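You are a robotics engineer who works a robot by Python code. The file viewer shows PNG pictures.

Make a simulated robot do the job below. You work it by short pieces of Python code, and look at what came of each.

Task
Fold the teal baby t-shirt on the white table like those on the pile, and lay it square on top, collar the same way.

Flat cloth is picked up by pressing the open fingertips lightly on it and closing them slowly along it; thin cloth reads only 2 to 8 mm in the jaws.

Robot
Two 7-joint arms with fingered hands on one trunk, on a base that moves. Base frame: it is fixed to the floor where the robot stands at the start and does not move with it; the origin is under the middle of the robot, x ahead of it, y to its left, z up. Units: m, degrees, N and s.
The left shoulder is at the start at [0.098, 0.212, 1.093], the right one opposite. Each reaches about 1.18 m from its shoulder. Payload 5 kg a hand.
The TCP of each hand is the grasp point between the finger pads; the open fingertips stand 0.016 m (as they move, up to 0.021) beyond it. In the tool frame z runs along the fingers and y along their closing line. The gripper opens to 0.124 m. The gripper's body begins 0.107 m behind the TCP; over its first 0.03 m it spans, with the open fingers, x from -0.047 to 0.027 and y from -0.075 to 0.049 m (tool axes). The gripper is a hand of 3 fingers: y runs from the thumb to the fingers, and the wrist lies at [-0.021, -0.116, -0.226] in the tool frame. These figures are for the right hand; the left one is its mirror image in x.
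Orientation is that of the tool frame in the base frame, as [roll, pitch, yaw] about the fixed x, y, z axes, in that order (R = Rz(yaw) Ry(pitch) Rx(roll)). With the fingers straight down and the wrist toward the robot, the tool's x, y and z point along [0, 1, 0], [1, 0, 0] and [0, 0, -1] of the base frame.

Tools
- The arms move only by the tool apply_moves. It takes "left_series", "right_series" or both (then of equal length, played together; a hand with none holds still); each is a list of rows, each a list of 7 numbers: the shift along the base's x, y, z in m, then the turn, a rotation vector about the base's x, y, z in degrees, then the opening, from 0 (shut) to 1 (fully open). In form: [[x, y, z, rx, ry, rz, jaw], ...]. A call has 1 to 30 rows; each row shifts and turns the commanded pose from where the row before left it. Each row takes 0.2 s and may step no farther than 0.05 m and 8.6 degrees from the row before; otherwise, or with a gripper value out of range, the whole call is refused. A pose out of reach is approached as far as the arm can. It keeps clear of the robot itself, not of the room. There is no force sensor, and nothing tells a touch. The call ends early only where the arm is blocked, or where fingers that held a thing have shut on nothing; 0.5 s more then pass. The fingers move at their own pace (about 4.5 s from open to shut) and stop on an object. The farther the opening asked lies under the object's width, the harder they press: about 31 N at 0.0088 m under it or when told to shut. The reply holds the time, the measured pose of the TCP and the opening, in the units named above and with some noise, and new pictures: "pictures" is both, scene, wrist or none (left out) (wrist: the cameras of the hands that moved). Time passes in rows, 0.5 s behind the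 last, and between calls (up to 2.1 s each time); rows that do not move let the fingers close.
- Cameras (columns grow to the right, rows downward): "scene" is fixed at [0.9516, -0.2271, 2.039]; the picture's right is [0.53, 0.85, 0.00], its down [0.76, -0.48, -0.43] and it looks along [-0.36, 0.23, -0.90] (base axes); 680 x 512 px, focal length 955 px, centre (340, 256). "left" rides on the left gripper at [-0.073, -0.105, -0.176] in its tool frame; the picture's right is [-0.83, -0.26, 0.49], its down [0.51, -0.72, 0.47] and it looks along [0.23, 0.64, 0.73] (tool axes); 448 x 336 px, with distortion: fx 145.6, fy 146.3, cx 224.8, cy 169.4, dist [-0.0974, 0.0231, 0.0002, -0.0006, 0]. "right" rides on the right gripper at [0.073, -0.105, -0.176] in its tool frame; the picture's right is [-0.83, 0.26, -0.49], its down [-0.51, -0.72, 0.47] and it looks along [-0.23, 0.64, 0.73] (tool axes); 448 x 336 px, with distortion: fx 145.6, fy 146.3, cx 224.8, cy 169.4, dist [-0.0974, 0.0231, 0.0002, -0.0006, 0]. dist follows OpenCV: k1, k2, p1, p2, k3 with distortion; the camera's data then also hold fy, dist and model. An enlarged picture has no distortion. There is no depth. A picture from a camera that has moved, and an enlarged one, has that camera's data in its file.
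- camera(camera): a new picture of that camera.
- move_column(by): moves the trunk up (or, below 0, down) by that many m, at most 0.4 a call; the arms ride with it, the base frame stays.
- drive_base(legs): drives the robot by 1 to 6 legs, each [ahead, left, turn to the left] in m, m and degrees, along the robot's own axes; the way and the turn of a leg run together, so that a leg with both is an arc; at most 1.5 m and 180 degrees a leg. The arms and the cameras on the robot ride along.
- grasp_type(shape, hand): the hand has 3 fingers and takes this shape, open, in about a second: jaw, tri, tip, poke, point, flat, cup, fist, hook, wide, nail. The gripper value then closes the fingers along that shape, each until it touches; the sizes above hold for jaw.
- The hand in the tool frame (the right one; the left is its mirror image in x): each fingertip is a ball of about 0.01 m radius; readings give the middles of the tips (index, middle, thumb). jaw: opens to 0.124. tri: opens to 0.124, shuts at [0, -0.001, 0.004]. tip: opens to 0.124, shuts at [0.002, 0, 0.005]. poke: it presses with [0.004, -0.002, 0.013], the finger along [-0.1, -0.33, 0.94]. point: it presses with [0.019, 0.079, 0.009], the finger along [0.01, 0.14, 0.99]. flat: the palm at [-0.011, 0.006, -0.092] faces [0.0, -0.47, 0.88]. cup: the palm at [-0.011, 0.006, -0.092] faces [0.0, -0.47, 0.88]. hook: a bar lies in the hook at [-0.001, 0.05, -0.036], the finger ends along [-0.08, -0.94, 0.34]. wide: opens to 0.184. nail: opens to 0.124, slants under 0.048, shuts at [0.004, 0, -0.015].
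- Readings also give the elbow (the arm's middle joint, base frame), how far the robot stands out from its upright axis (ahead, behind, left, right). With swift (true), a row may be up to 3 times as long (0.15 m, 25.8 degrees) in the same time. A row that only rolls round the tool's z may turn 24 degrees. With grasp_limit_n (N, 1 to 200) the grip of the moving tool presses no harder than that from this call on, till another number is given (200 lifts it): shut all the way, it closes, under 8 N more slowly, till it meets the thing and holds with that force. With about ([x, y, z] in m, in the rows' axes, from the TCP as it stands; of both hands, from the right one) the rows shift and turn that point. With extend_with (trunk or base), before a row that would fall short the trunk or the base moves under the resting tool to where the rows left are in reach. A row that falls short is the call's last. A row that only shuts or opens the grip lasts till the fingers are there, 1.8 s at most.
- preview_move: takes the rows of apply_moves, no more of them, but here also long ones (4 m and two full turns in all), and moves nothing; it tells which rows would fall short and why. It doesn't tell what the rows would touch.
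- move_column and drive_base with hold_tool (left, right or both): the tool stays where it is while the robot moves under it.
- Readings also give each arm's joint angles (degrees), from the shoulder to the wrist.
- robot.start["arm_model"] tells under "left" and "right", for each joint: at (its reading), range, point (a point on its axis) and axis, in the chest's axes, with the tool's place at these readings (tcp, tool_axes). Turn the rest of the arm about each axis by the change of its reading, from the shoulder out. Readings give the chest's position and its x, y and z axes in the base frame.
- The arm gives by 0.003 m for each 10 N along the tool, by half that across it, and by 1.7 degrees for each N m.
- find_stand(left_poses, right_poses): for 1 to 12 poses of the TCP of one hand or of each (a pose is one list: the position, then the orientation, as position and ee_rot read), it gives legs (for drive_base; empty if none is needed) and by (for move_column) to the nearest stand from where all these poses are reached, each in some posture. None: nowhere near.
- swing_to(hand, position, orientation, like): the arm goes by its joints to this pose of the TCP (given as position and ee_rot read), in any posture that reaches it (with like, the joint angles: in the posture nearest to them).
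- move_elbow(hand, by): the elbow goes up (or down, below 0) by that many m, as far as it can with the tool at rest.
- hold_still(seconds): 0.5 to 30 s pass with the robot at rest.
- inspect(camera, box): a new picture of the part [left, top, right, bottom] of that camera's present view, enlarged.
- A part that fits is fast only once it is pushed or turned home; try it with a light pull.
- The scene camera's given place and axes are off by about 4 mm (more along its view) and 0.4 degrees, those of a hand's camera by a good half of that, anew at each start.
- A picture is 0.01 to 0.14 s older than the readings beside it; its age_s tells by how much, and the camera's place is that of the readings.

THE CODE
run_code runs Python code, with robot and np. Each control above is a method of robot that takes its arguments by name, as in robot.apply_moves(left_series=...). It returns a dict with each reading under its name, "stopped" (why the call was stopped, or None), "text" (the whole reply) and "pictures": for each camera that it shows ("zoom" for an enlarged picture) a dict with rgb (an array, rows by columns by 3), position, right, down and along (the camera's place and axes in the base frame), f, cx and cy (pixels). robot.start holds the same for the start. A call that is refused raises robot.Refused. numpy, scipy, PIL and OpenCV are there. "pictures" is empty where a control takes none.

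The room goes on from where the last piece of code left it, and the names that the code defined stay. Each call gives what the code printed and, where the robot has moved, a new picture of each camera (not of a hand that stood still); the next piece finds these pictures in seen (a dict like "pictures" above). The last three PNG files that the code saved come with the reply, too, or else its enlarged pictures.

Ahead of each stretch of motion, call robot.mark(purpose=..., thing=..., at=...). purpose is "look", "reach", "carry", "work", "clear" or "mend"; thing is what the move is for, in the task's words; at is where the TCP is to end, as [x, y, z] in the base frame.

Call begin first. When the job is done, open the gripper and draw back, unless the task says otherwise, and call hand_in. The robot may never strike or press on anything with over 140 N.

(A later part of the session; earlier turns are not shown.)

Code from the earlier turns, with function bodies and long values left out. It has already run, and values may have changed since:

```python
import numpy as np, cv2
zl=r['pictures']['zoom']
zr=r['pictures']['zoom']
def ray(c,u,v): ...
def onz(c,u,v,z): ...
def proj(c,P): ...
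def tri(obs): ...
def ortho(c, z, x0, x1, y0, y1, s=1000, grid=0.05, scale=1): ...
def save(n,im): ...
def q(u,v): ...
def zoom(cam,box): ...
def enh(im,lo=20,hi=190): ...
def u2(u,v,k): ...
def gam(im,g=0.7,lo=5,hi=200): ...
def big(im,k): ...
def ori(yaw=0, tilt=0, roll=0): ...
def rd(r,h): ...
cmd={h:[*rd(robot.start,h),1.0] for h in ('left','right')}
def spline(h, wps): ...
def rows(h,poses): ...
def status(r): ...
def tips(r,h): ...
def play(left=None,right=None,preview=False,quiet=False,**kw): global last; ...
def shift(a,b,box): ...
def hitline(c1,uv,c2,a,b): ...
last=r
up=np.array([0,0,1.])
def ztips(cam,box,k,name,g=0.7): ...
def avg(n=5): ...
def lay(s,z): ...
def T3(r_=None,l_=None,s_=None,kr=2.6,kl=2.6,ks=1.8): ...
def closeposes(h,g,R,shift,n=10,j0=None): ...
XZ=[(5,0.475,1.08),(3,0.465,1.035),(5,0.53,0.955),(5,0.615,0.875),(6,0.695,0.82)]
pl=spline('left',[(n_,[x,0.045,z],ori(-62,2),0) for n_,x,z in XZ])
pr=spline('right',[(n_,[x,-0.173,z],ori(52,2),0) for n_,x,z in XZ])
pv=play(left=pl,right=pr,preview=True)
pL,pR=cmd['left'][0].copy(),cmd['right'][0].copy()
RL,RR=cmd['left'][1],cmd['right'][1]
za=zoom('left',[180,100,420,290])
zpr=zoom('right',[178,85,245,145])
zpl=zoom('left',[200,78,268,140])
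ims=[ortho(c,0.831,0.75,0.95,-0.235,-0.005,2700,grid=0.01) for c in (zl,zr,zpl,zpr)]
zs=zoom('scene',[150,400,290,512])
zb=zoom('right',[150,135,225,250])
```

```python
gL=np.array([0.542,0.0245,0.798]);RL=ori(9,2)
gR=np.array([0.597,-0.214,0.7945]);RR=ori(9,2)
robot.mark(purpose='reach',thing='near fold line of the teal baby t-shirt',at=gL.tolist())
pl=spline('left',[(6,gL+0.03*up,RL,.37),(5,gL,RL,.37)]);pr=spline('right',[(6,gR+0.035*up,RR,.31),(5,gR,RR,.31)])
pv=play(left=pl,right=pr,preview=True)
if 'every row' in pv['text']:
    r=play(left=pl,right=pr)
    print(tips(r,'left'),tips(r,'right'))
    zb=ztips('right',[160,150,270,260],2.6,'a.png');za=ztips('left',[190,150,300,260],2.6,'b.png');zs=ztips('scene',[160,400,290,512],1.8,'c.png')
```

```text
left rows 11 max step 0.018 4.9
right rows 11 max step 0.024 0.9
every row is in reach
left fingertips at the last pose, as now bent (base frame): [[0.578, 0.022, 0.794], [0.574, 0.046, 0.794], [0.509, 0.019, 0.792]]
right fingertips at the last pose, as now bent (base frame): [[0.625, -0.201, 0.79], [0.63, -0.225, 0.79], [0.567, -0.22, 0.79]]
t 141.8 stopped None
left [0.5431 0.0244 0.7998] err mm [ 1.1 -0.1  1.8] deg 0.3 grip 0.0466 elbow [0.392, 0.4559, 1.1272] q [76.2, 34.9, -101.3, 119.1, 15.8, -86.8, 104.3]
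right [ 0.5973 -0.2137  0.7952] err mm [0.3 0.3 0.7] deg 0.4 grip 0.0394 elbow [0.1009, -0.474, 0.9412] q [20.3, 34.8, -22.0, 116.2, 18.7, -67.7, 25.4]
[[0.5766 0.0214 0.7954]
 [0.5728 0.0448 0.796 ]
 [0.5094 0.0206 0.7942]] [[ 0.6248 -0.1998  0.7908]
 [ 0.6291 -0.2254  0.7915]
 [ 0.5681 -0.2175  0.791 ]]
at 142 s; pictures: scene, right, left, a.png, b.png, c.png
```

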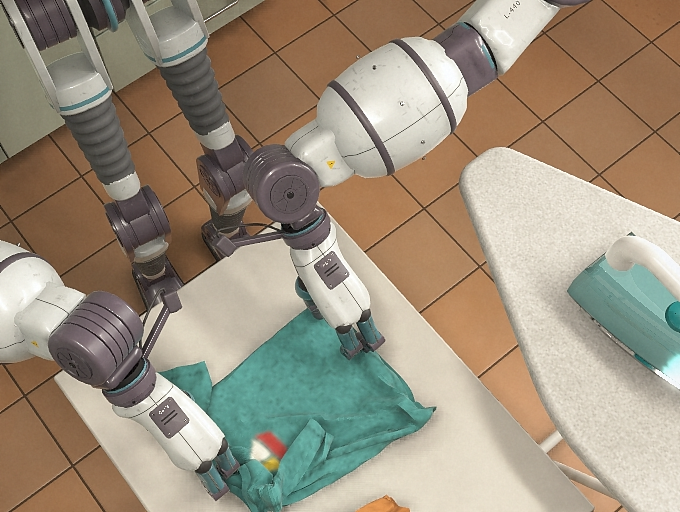

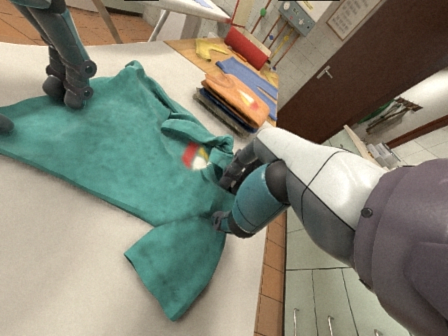

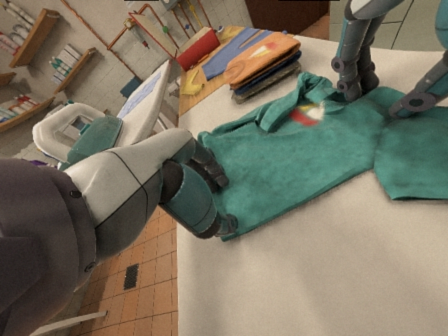

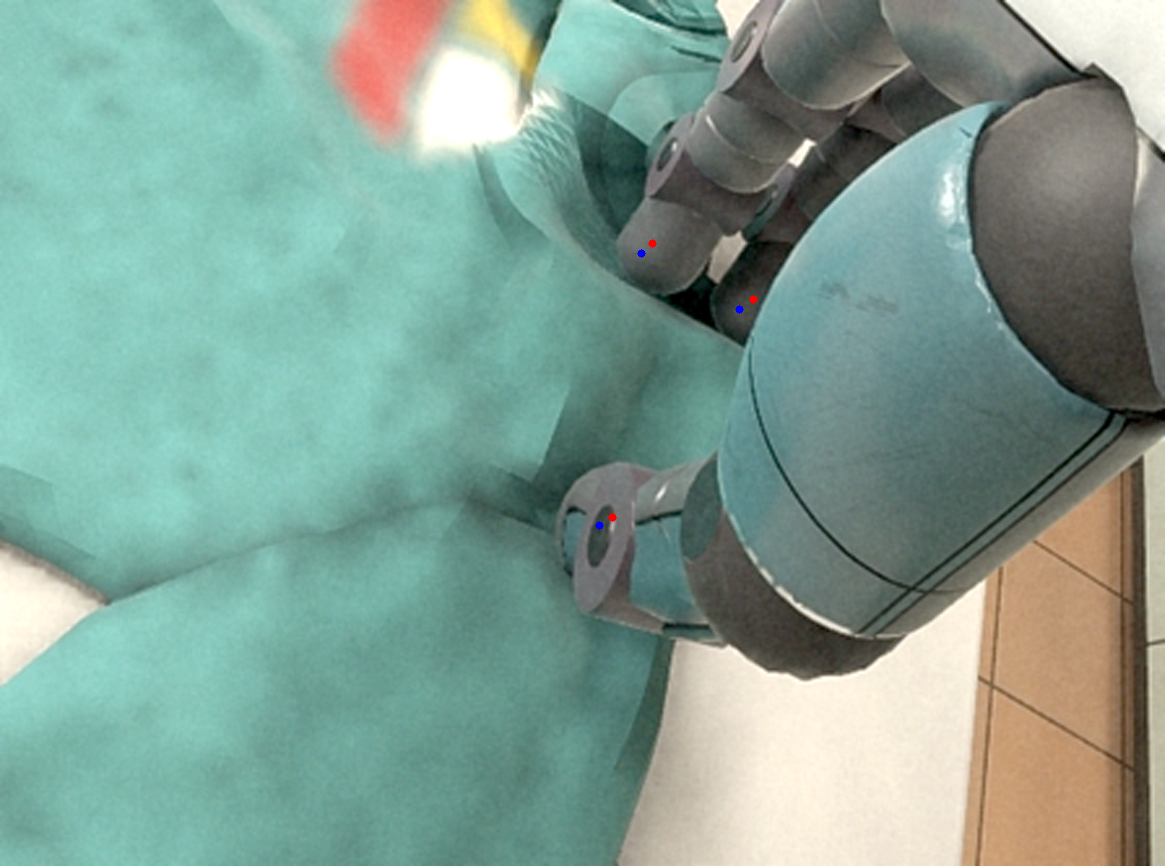

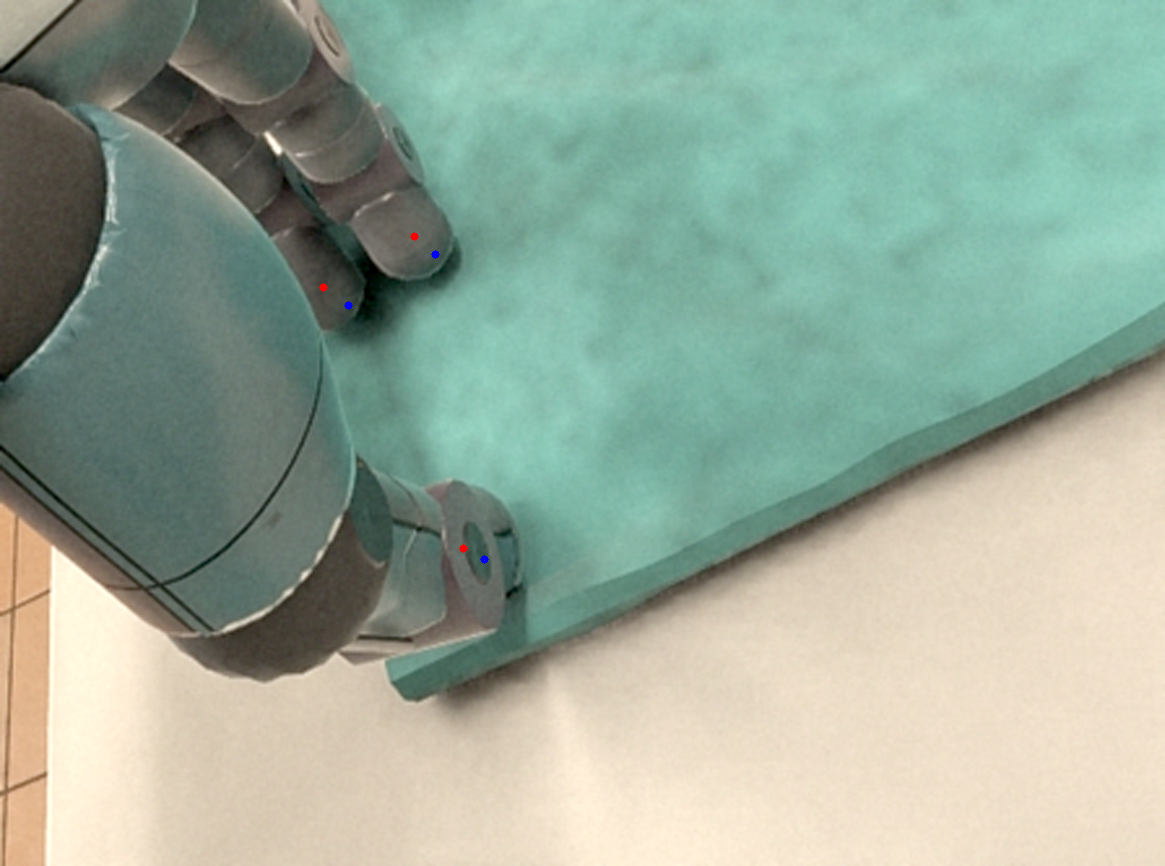

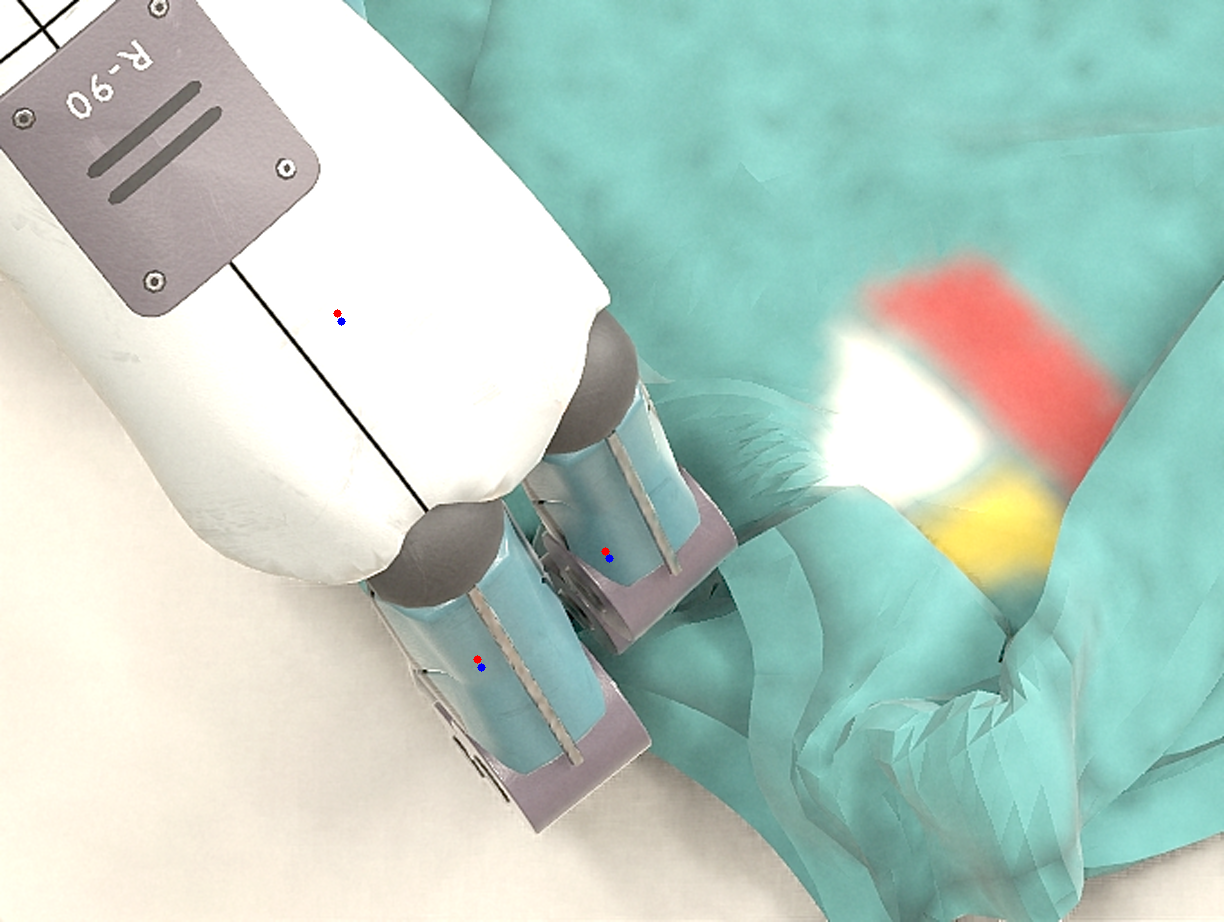

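```python
gR[2]=0.7938
r=play(left=closeposes('left',gL,RL,0.0),right=closeposes('right',gR,RR,0.0),grasp_limit_n=10)
print(r['right_fingertips'],r['left_fingertips'])
robot.mark(purpose='work',thing='teal baby t-shirt: lift by the first fold line',at=[0.56,0.03,0.88])
r=play(left=spline('left',[(6,gL+[0.02,0.006,0.08],ori(5,2),0)]),right=spline('right',[(6,gR+[0.0,-0.008,0.08],ori(5,2),0)]))
zb=zoom('right',[0,60,260,300]);save('a.png',big(gam(zb['rgb']),2.6));za=zoom('left',[180,60,448,280]);save('b.png',big(gam(za['rgb']),2.6))
zs=zoom('scene',[130,270,450,512]);save('c.png',big(gam(zs['rgb']),1.9))
```

```text
t 145.4 stopped None
left [0.5434 0.0244 0.7981] err mm [ 1.4 -0.1  0.1] deg 0.3 grip 0.0092 elbow [0.3909, 0.456, 1.1258] q [76.1, 34.9, -101.4, 119.0, 15.4, -86.8, 104.4]
right [ 0.5982 -0.2142  0.7938] err mm [ 1.2 -0.2  0. ] deg 0.4 grip 0.013 elbow [0.1, -0.4738, 0.941] q [20.2, 34.8, -22.0, 116.1, 18.6, -67.5, 25.4]
[[0.008, 0.0114, 0.0032], [-0.016, 0.0134, 0.0034], [0.0008, -0.0104, 0.0016]] [[-0.0087, 0.0116, 0.0052], [0.0152, 0.0115, 0.004], [-0.0005, -0.0096, 0.002]]
t 147.1 stopped None
left [0.563  0.0311 0.8775] err mm [ 1.   0.6 -0.5] deg 0.1 grip 0.0098 elbow [0.4021, 0.4771, 1.1741] q [82.5, 37.8, -98.2, 123.9, 22.8, -86.8, 98.3]
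right [ 0.5972 -0.2226  0.8732] err mm [ 0.2 -0.6 -0.6] deg 0.1 grip 0.0084 elbow [0.123, -0.4811, 0.9502] q [23.5, 35.7, -19.1, 122.9, 20.4, -78.3, 28.7]
at 147 s; pictures: scene, right, left, a.png, b.png, c.png
```

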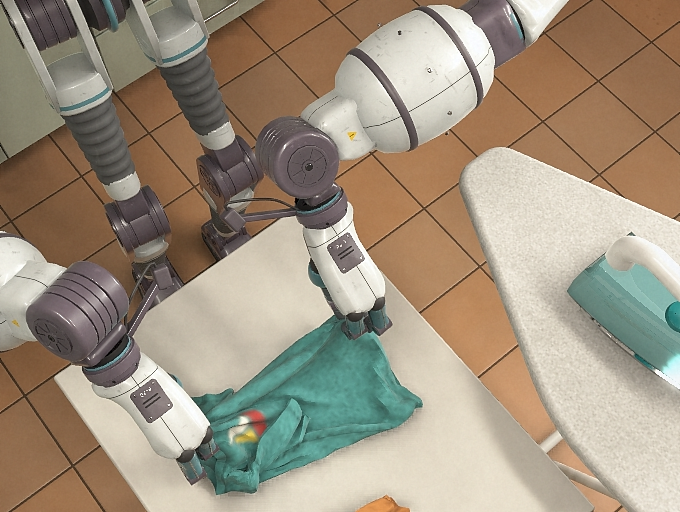

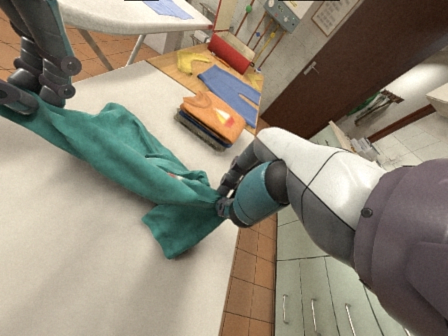

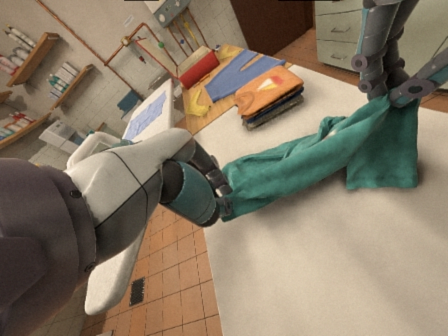

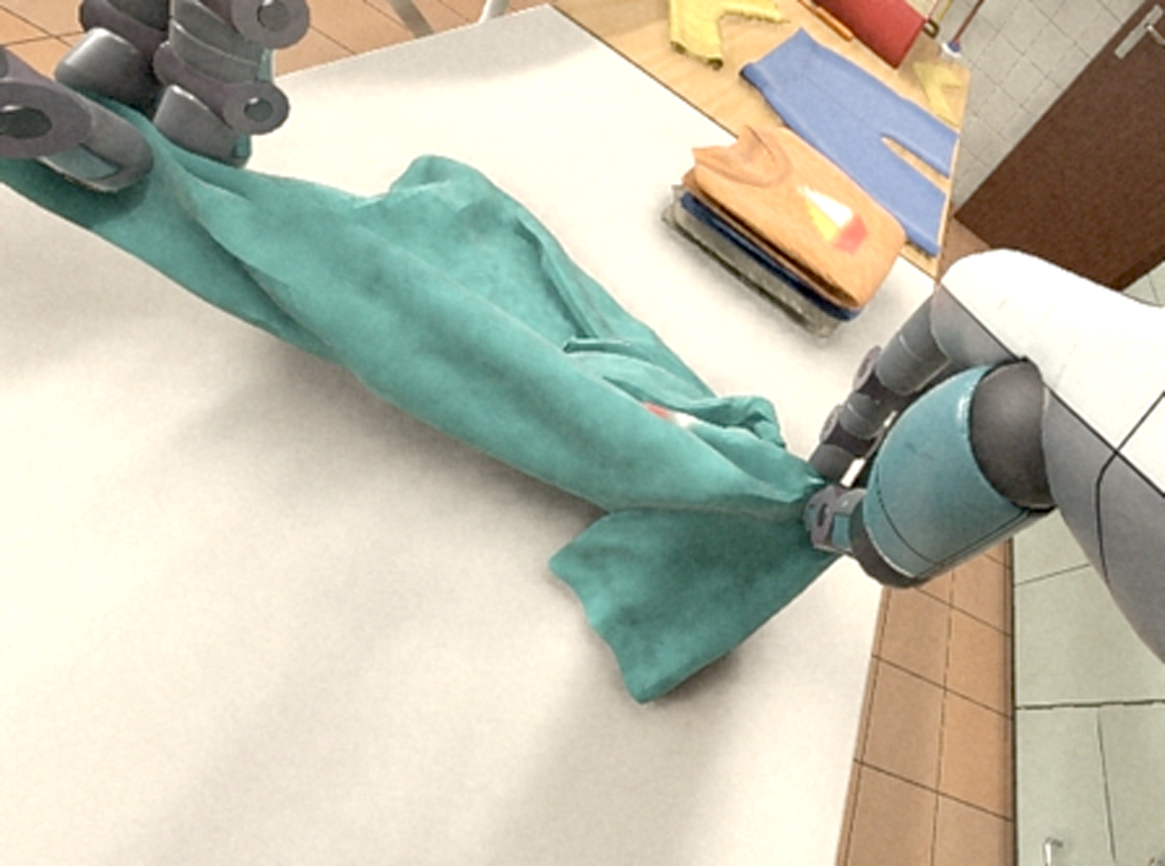

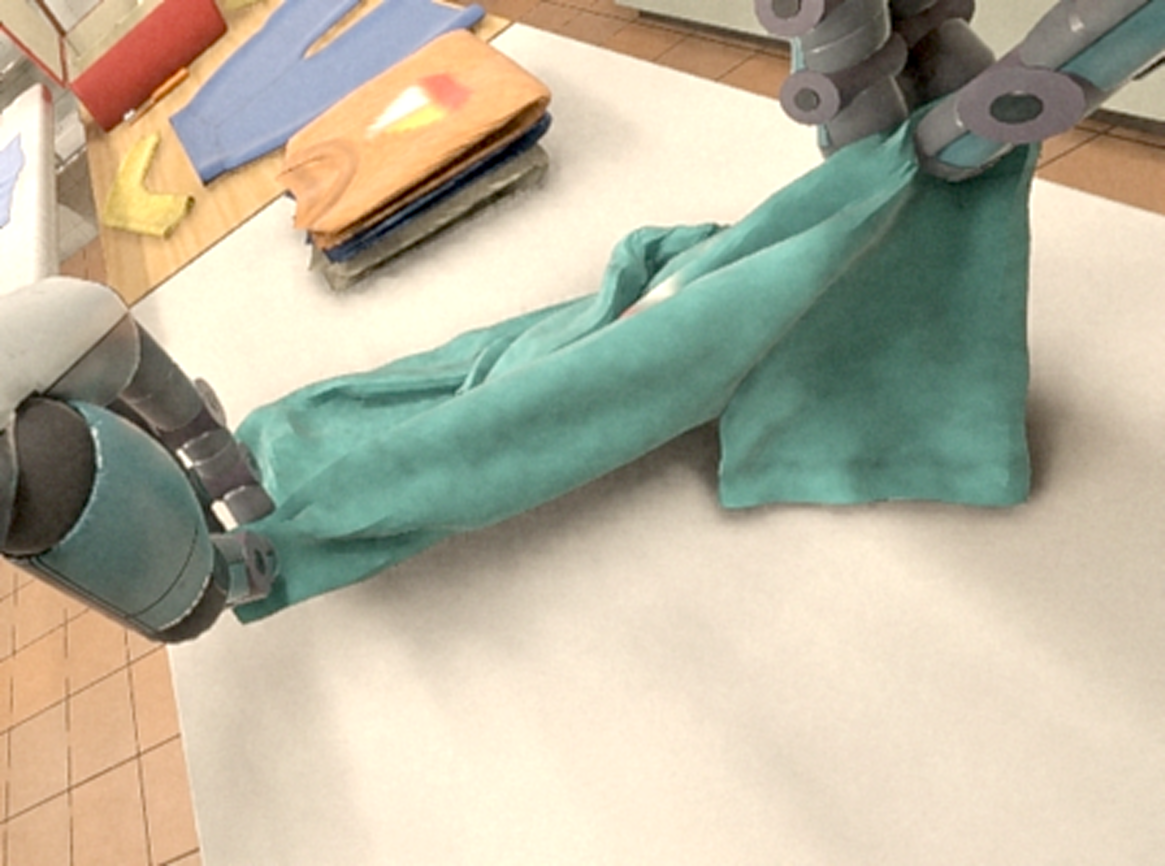

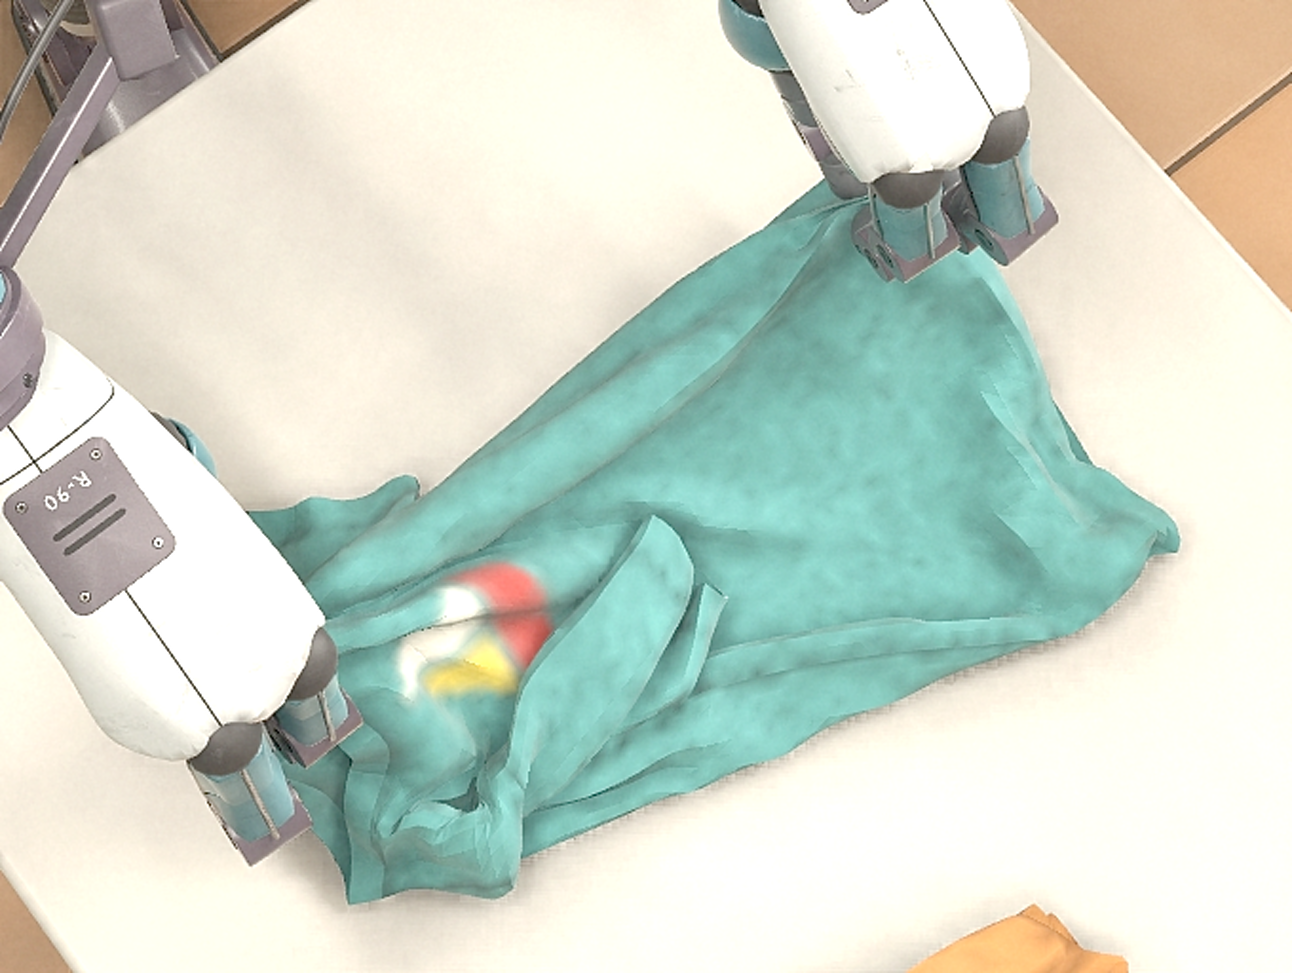

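```python
print({h:(np.round(cmd[h][0],4),cmd[h][2]) for h in cmd})
print(last['text'])
s=robot.camera(camera='scene')['pictures']['scene']
save('s.png',big(s['rgb'],2))
```

```text
{'left': (array([0.562 , 0.0305, 0.878 ]), 0.0), 'right': (array([ 0.597 , -0.222 ,  0.8738]), 0.0)}
time_s: 147.1
left_position: [0.563, 0.0311, 0.8775]
left_ee_rot: [177.9, 0.0, 95.1]
left_grip_width: 0.0098
left_shape: jaw
left_fingertips: [[-0.0085, 0.0122, 0.0035], [0.0163, 0.0109, 0.0038], [-0.0009, -0.0084, 0.0006]]
left_joint angles: [82.5, 37.8, -98.2, 123.9, 22.8, -86.8, 98.3]
left_elbow: [0.4021, 0.4771, 1.1741]
right_position: [0.5972, -0.2226, 0.8732]
right_ee_rot: [177.9, 0.0, 95.1]
right_grip_width: 0.0084
right_shape: jaw
right_fingertips: [[0.0075, 0.0108, 0.0043], [-0.015, 0.0108, 0.0027], [0.001, -0.0099, 0.0027]]
right_joint angles: [23.5, 35.7, -19.1, 122.9, 20.4, -78.3, 28.7]
right_elbow: [0.123, -0.4811, 0.9502]
left joints allow a turn about the tool's z of: [80.0, -80.0]
right joints allow a turn about the tool's z of: [80.0, -230.0]
trunk travel left (down, up): [-0.522, 0.041]
robot x, y, heading: [0.0002, 0.0016, 0.1]
stands out: [0.66, 0.26, 0.56, 0.58]
chest position: [0.0178, -0.0001, 1.3434]
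chest axes: [[0.9619, 0.0, -0.2735], [0.0, 1.0, 0.0], [0.2735, 0.0, 0.9619]]
at 147 s; pictures: s.png
```

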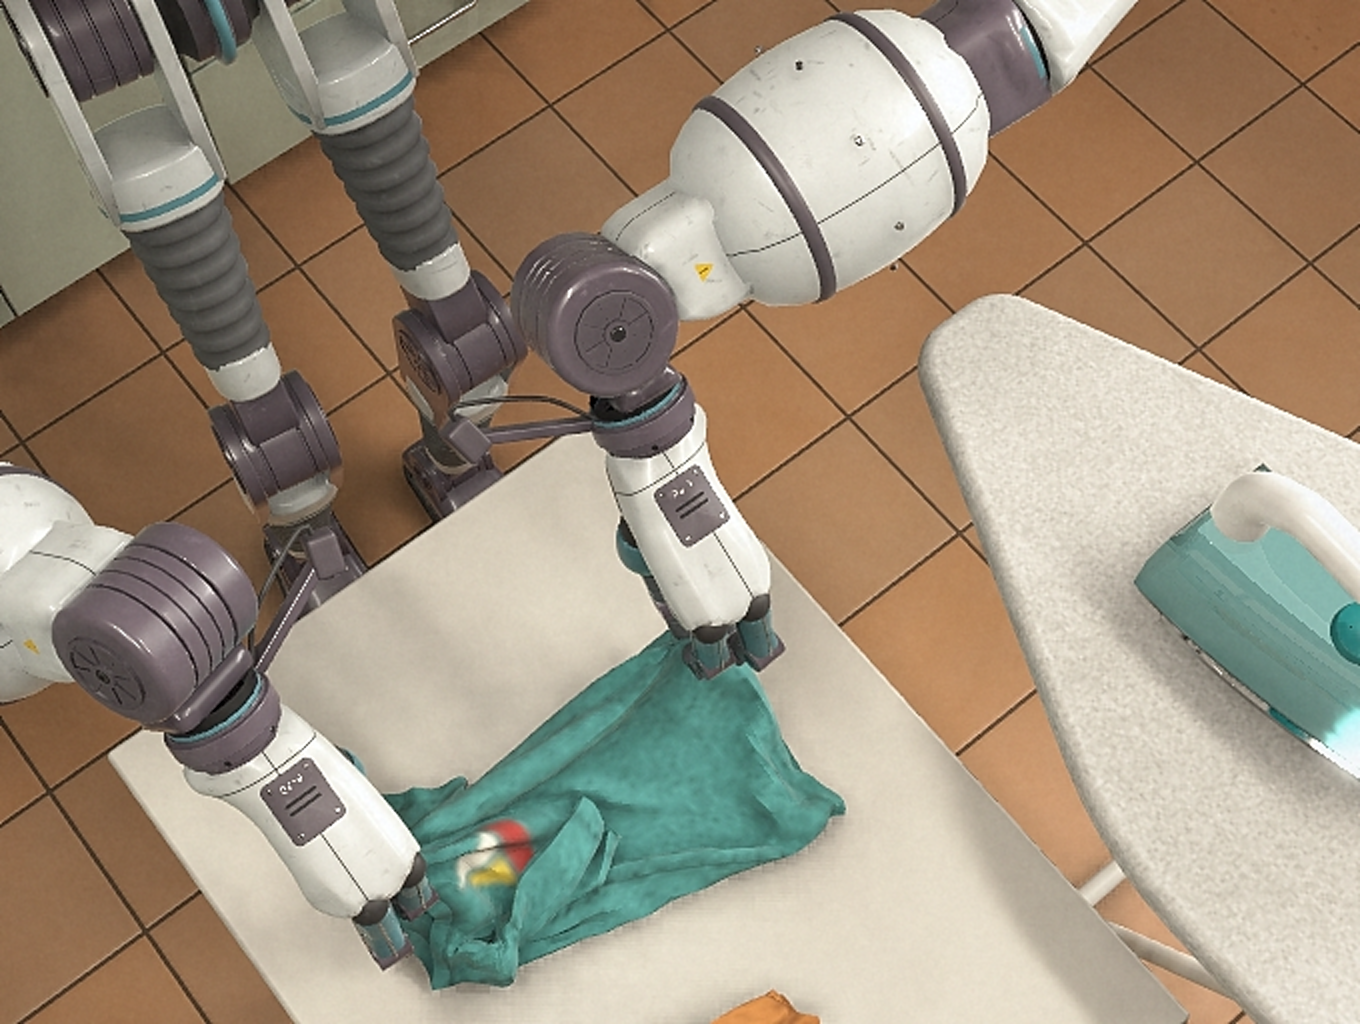

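```python
R=ori(0,2)
L=spline('left',[(5,(0.62,0.034,0.98),ori(3,2),0),(7,(0.68,0.036,1.12),R,0)])
Rr=spline('right',[(5,(0.635,-0.221,0.976),ori(3,2),0),(7,(0.68,-0.221,1.116),R,0)])
r=play(left=L,right=Rr,preview=True)
```

```text
left rows 12 max step 0.028 0.5
right rows 12 max step 0.026 0.5
every row is in reach
left fingertips at the last pose, as now bent (base frame): [[0.694, 0.027, 1.116], [0.693, 0.052, 1.117], [0.673, 0.035, 1.118]]
right fingertips at the last pose, as now bent (base frame): [[0.692, -0.213, 1.112], [0.692, -0.237, 1.112], [0.671, -0.22, 1.113]]
at 147 s; pictures: scene
```

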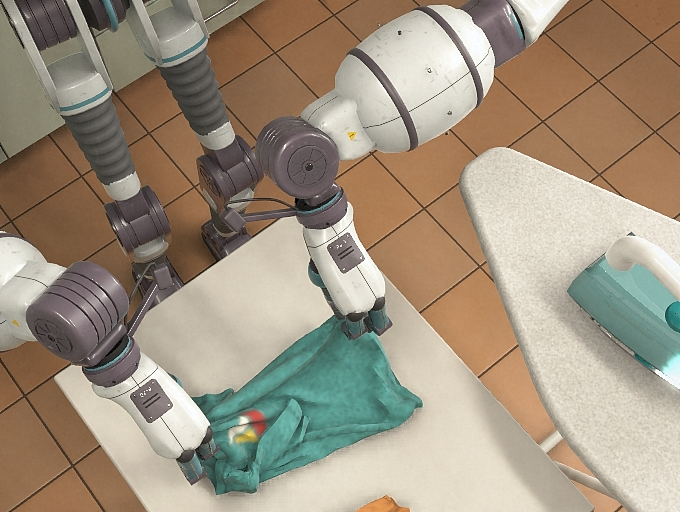

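```python
robot.mark(purpose='work',thing='teal baby t-shirt: lift it by the first fold line',at=[0.68,-0.221,1.116])
r=play(left=L,right=Rr)
zs=zoom('scene',[150,180,530,512]);save('s.png',big(gam(zs['rgb'],0.8),1.8))
```

```text
t 150.5 stopped None
left [0.6818 0.0363 1.12  ] err mm [ 1.8  0.3 -0. ] deg 0.2 grip 0.0098 elbow [0.4328, 0.481, 1.3131] q [101.6, 38.4, -84.7, 116.9, 50.0, -85.9, 78.5]
right [ 0.6806 -0.2209  1.1153] err mm [ 0.6  0.1 -0.7] deg 0.2 grip 0.007 elbow [0.315, -0.447, 1.0269] q [52.9, 30.8, -18.1, 120.3, 29.6, -105.6, 30.7]
at 151 s; pictures: scene, right, left, s.png
```

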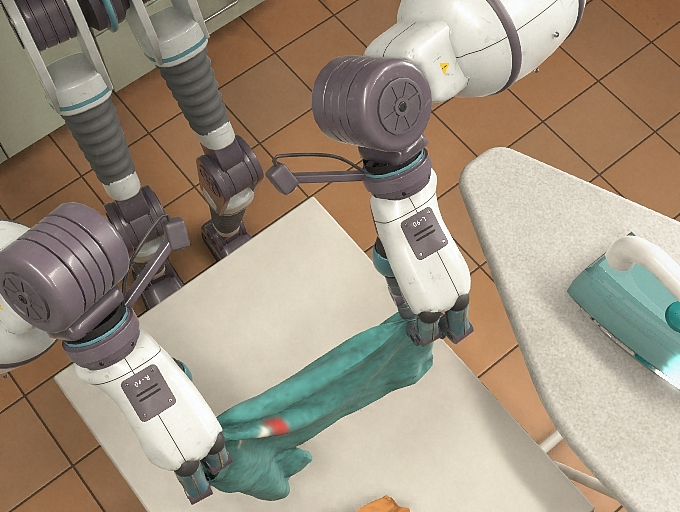

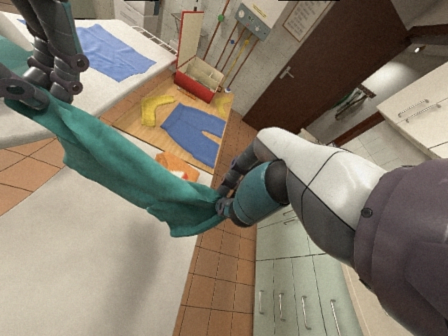

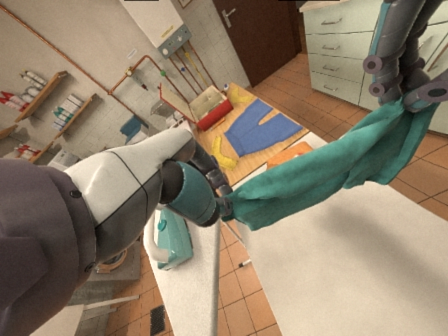

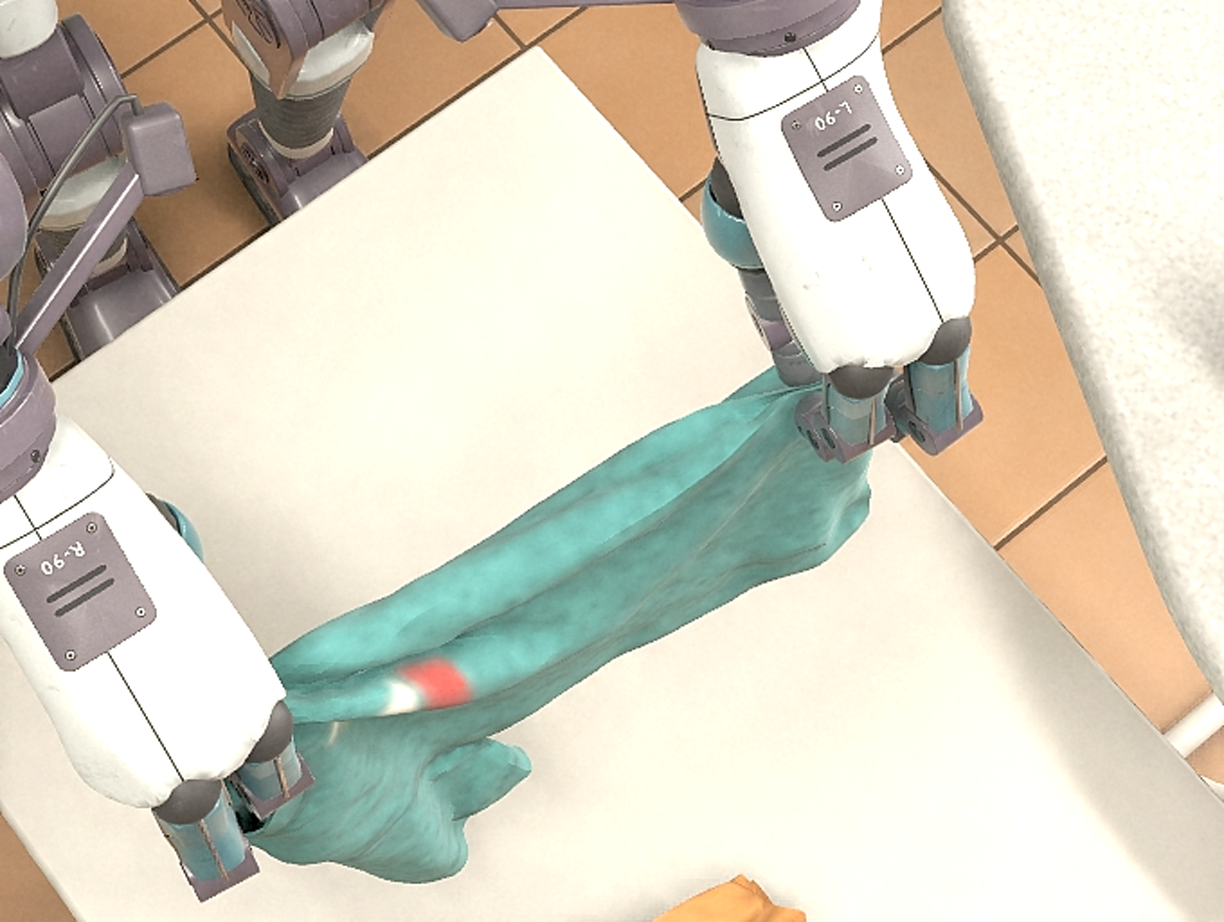

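```python
zb=zoom('right',[0,60,260,255]);save('r.png',big(gam(zb['rgb'],0.7),2.6))
za=zoom('left',[190,70,448,264]);save('l.png',big(gam(za['rgb'],0.7),2.6))
zs=zoom('scene',[170,280,470,512]);save('s.png',big(gam(zs['rgb'],0.8),1.8))
print(zb['rgb'].shape,za['rgb'].shape,zs['rgb'].shape)
```

```text
(333, 448, 3) (333, 448, 3) (512, 680, 3)
at 151 s; pictures: r.png, l.png, s.png
```

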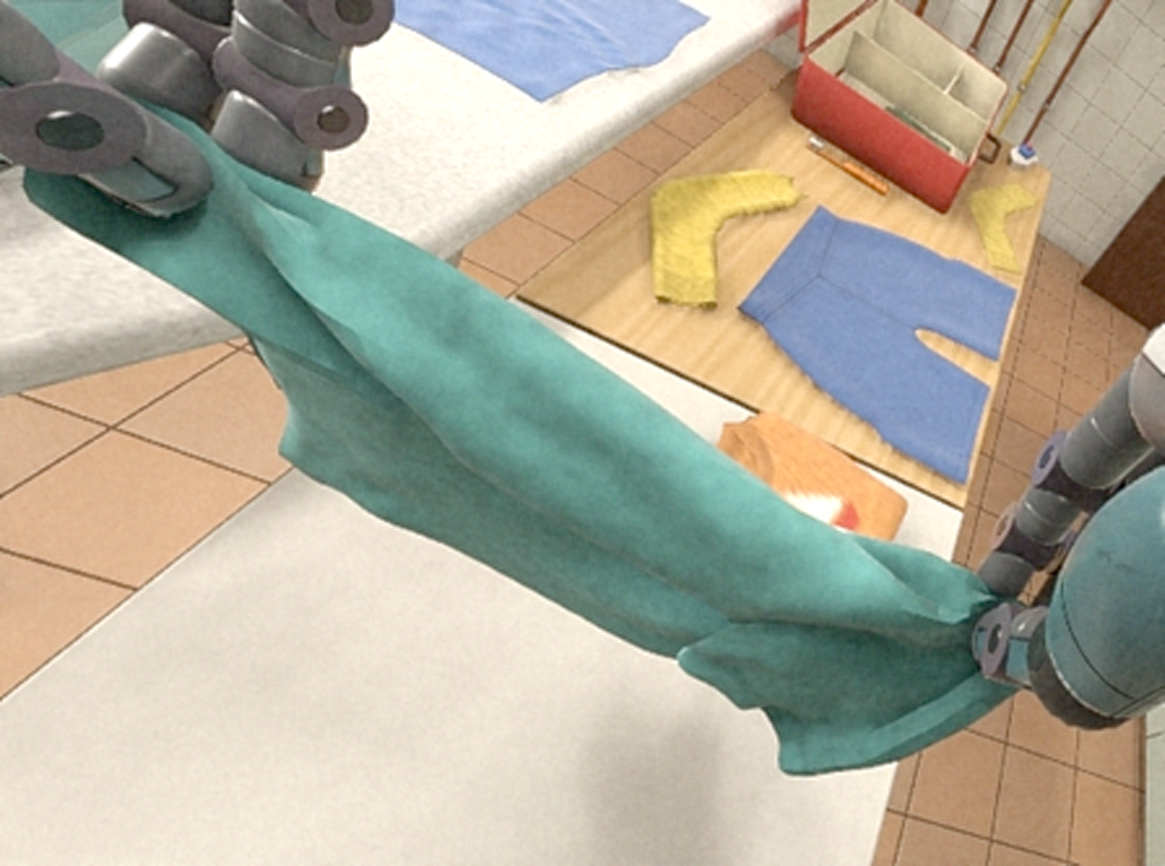

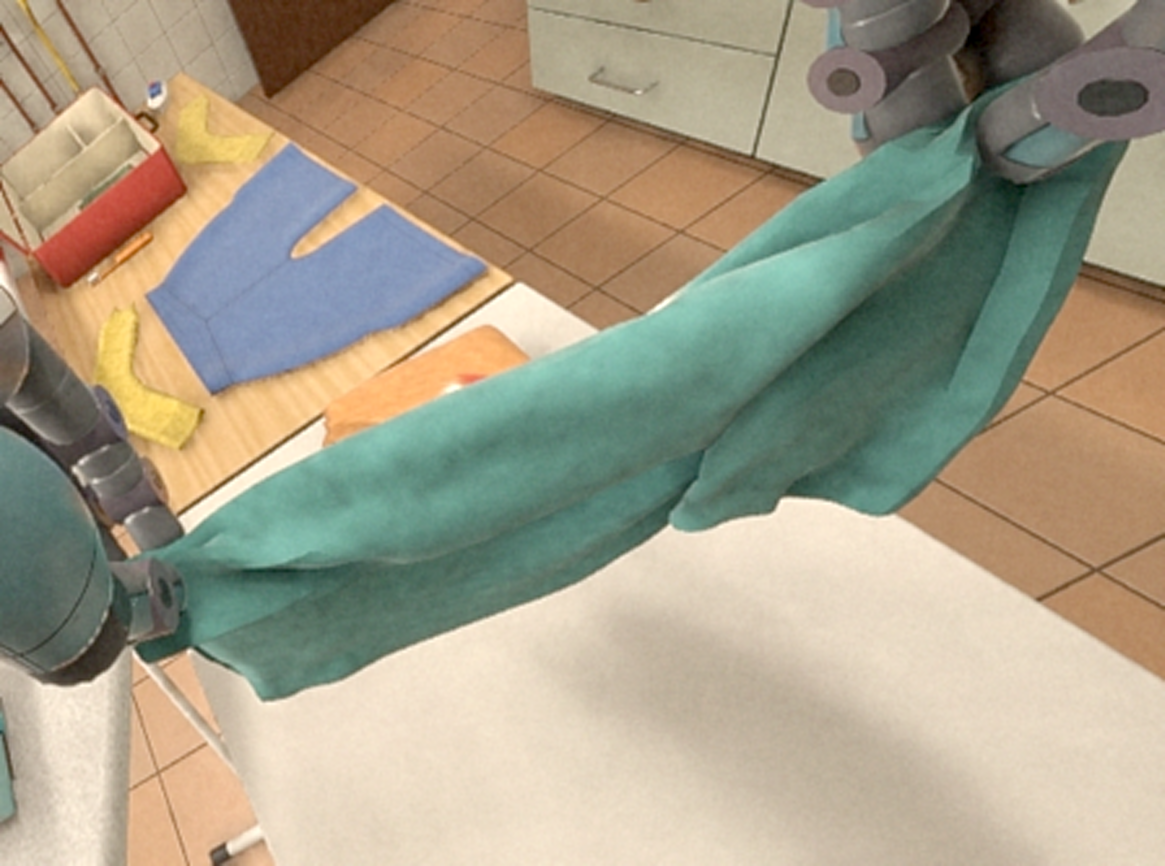

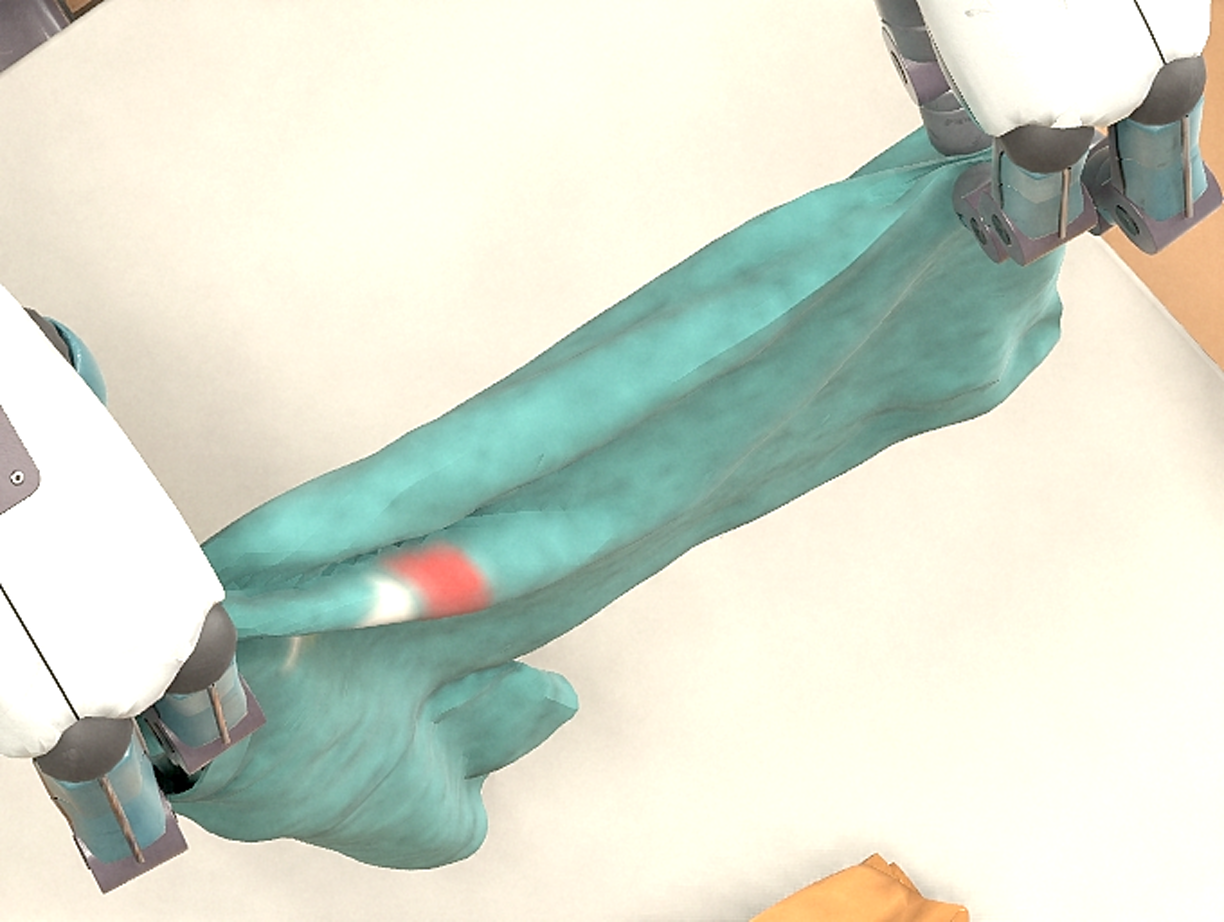

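```python
print('near cuff low',T3((680,660),(672,522)))
print('near cuff top',T3((783,770),(890,513)))
print('far hem corner',T3((283,455),(266,700)),T3((283,455),(266,700),(1058,335)))
print('near hem corner',T3((26,185),(140,655)))
print('cuff mid',T3((742,708),(778,510)))
print('ridge front sh',T3((950,618),(965,180)))
# x-plane intersections for scene-only points
def onx(c,u,v,x):
    o,d=ray(c,u,v);return (o+d*(x-o[0])/d[0]).round(3)
for nm,(u,v) in dict(slv_tip=(577,705),sh=(480,840),sh2=(420,868),hem=(1058,335),hem2=(995,408),side=(700,545),arm=(510,660),red=(440,580)).items():
    print(nm,[onx(zs,*u2(u,v,1.8),x) for x in (0.68,0.70,0.72)])
# silhouettes in the hand cams on x=0.68 plane
for nm,(u,v) in dict(a=(283,455),b=(400,527),c=(560,605),d=(680,657),top1=(500,295),top2=(700,440),top3=(850,533)).items():
    print(nm,[onx(zb,*u2(u,v,2.6),x) for x in (0.66,0.68,0.70)])
for nm,(u,v) in dict(a=(266,700),b=(420,640),c=(570,590),d=(672,522),top1=(300,460),top2=(500,375),top3=(690,290)).items():
    print(nm,[onx(za,*u2(u,v,2.6),x) for x in (0.66,0.68,0.70)])
```

```text
near cuff low (array([ 0.6481, -0.1289,  1.0264]), [0.0028, 0.0028])
near cuff top (array([ 0.6291, -0.1857,  1.0087]), [0.0008, 0.0008])
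far hem corner (array([0.6749, 0.0588, 0.9567]), [0.001, 0.001]) (array([0.6847, 0.0722, 0.9285]), [0.0043, 0.005, 0.0025])
near hem corner (array([0.6622, 0.0566, 1.0992]), [0.0014, 0.0014])
cuff mid (array([ 0.6413, -0.1586,  1.0194]), [0.0008, 0.0008])
ridge front sh (array([ 0.6635, -0.1972,  1.1218]), [0.0012, 0.0012])
slv_tip [array([ 0.68 , -0.099,  0.814]), array([ 0.7  , -0.109,  0.905]), array([ 0.72 , -0.118,  0.995])]
sh [array([ 0.68 , -0.142,  0.715]), array([ 0.7  , -0.148,  0.812]), array([ 0.72 , -0.155,  0.91 ])]
sh2 [array([ 0.68 , -0.165,  0.728]), array([ 0.7  , -0.17 ,  0.825]), array([ 0.72 , -0.174,  0.921])]
hem [array([0.68 , 0.081, 0.9  ]), array([0.7  , 0.059, 0.984]), array([0.72 , 0.036, 1.068])]
hem2 [array([0.68 , 0.061, 0.86 ]), array([0.7  , 0.04 , 0.947]), array([0.72 , 0.018, 1.034])]
side [array([ 0.68 , -0.052,  0.913]), array([ 0.7  , -0.065,  0.996]), array([ 0.72 , -0.078,  1.079])]
arm [array([ 0.68 , -0.12 ,  0.915]), array([ 0.7  , -0.128,  0.998]), array([ 0.72 , -0.136,  1.081])]
red [array([ 0.68 , -0.136,  1.034]), array([ 0.7  , -0.143,  1.108]), array([ 0.72 , -0.149,  1.182])]
a [array([0.66 , 0.031, 1.001]), array([0.68 , 0.071, 0.937]), array([0.7  , 0.111, 0.874])]
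b [array([ 0.66 , -0.005,  0.981]), array([0.68 , 0.026, 0.913]), array([0.7  , 0.058, 0.846])]
c [array([ 0.66 , -0.07 ,  0.975]), array([ 0.68 , -0.053,  0.906]), array([ 0.7  , -0.035,  0.837])]
d [array([ 0.66 , -0.125,  0.979]), array([ 0.68 , -0.119,  0.911]), array([ 0.7  , -0.114,  0.843])]
top1 [array([ 0.66 , -0.064,  1.158]), array([ 0.68 , -0.045,  1.13 ]), array([ 0.7  , -0.026,  1.101])]
top2 [array([ 0.66 , -0.112,  1.146]), array([ 0.68 , -0.104,  1.114]), array([ 0.7  , -0.095,  1.083])]
top3 [array([ 0.66 , -0.156,  1.141]), array([ 0.68 , -0.158,  1.109]), array([ 0.7  , -0.159,  1.077])]
a [array([0.66 , 0.044, 1.007]), array([0.68 , 0.063, 0.944]), array([0.7  , 0.081, 0.88 ])]
b [array([ 0.66 , -0.03 ,  0.994]), array([ 0.68 , -0.028,  0.927]), array([ 0.7  , -0.026,  0.86 ])]
c [array([ 0.66 , -0.098,  0.969]), array([ 0.68 , -0.111,  0.897]), array([ 0.7  , -0.125,  0.825])]
d [array([ 0.66 , -0.139,  0.997]), array([ 0.68 , -0.162,  0.931]), array([ 0.7  , -0.185,  0.865])]
top1 [array([ 0.66 , -0.031,  1.163]), array([ 0.68 , -0.029,  1.134]), array([ 0.7  , -0.028,  1.105])]
top2 [array([ 0.66 , -0.082,  1.153]), array([ 0.68 , -0.092,  1.122]), array([ 0.7  , -0.102,  1.091])]
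top3 [array([ 0.66 , -0.127,  1.145]), array([ 0.68 , -0.148,  1.113]), array([ 0.7  , -0.168,  1.08 ])]
at 151 s; pictures: none, as the robot has not moved
```

```python
def both(wps,yl,yr,dz=-0.004):
    L=spline('left',[(n,(x,yl,0.782+h),ori(0,t),j) for n,x,h,t,j in wps])
    Rr=spline('right',[(n,(x,yr,0.782+h+dz),ori(0,t),j) for n,x,h,t,j in wps])
    return L,Rr
W=[(4,0.722,0.29,6,0),(4,0.675,0.215,16,0),(3,0.62,0.15,25,0),(3,0.565,0.102,33,0),(3,0.51,0.075,36,0),(3,0.465,0.046,36,0),(3,0.435,0.036,36,0)]
L,Rr=both(W,0.039,-0.223)
r=play(left=L,right=Rr,preview=True)
for p,R_,j in L: print(p.round(3),end=' ')
print([ (j['range']) for j in robot.start['arm_model']['left']['joints']] if 'joints' in robot.start['arm_model']['left'] else robot.start['arm_model']['left'].keys())
```

```text
left rows 23 max step 0.030 3.1
right rows 23 max step 0.030 3.1
every row is in reach
left fingertips at the last pose, as now bent (base frame): [[0.449, 0.03, 0.821], [0.448, 0.055, 0.821], [0.43, 0.038, 0.811]]
right fingertips at the last pose, as now bent (base frame): [[0.447, -0.214, 0.816], [0.446, -0.239, 0.816], [0.429, -0.222, 0.806]]
[0.689 0.037 1.113] [0.703 0.038 1.101] [0.716 0.039 1.087] [0.722 0.039 1.072] [0.717 0.039 1.056] [0.706 0.039 1.037] [0.69  0.039 1.017] [0.675 0.039 0.997] [0.658 0.039 0.975] [0.639 0.039 0.953] [0.62  0.039 0.932] [0.602 0.039 0.914] [0.583 0.039 0.897] [0.565 0.039 0.884] [0.546 0.039 0.874] [0.528 0.039 0.866] [0.51  0.039 0.857] [0.494 0.039 0.846] [0.478 0.039 0.836] [0.465 0.039 0.828] [0.453 0.039 0.823] [0.441 0.039 0.82 ] [0.435 0.039 0.818] dict_keys(['at', 'range', 'point', 'axis', 'slides', 'tcp', 'tool_axes'])
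at 151 s; pictures: scene
```

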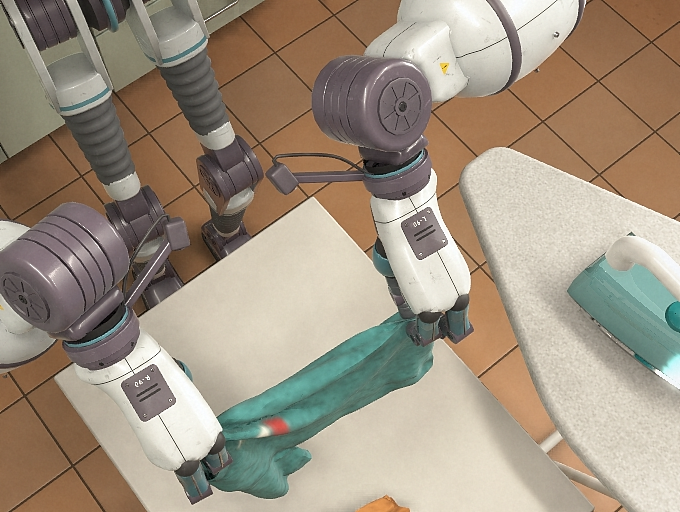

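```python
robot.mark(purpose='work',thing='teal baby t-shirt: fold the near side under',at=[0.435,-0.223,0.814])
r=play(left=L[:17],right=Rr[:17])
zs=zoom('scene',[80,220,450,512]);save('s.png',big(gam(zs['rgb'],0.8),1.8))
zb=zoom('right',[0,60,260,255]);save('r.png',big(gam(zb['rgb'],0.7),2.6))
za=zoom('left',[190,70,448,264]);save('l.png',big(gam(za['rgb'],0.7),2.6))
```

```text
t 155.2 stopped None
left [0.5116 0.0393 0.8569] err mm [ 1.6  0.3 -0.1] deg 0.3 grip 0.0058 elbow [0.349, 0.4821, 1.0948] q [69.9, 38.3, -111.9, 128.1, -31.7, -96.9, 105.5]
right [ 0.5108 -0.2234  0.8526] err mm [ 0.8 -0.4 -0.4] deg 0.2 grip 0.0064 elbow [-0.12, -0.423, 0.9369] q [-10.2, 27.0, -10.6, 131.1, -25.4, -35.5, 46.3]
at 156 s; pictures: scene, right, left, s.png, r.png, l.png
```

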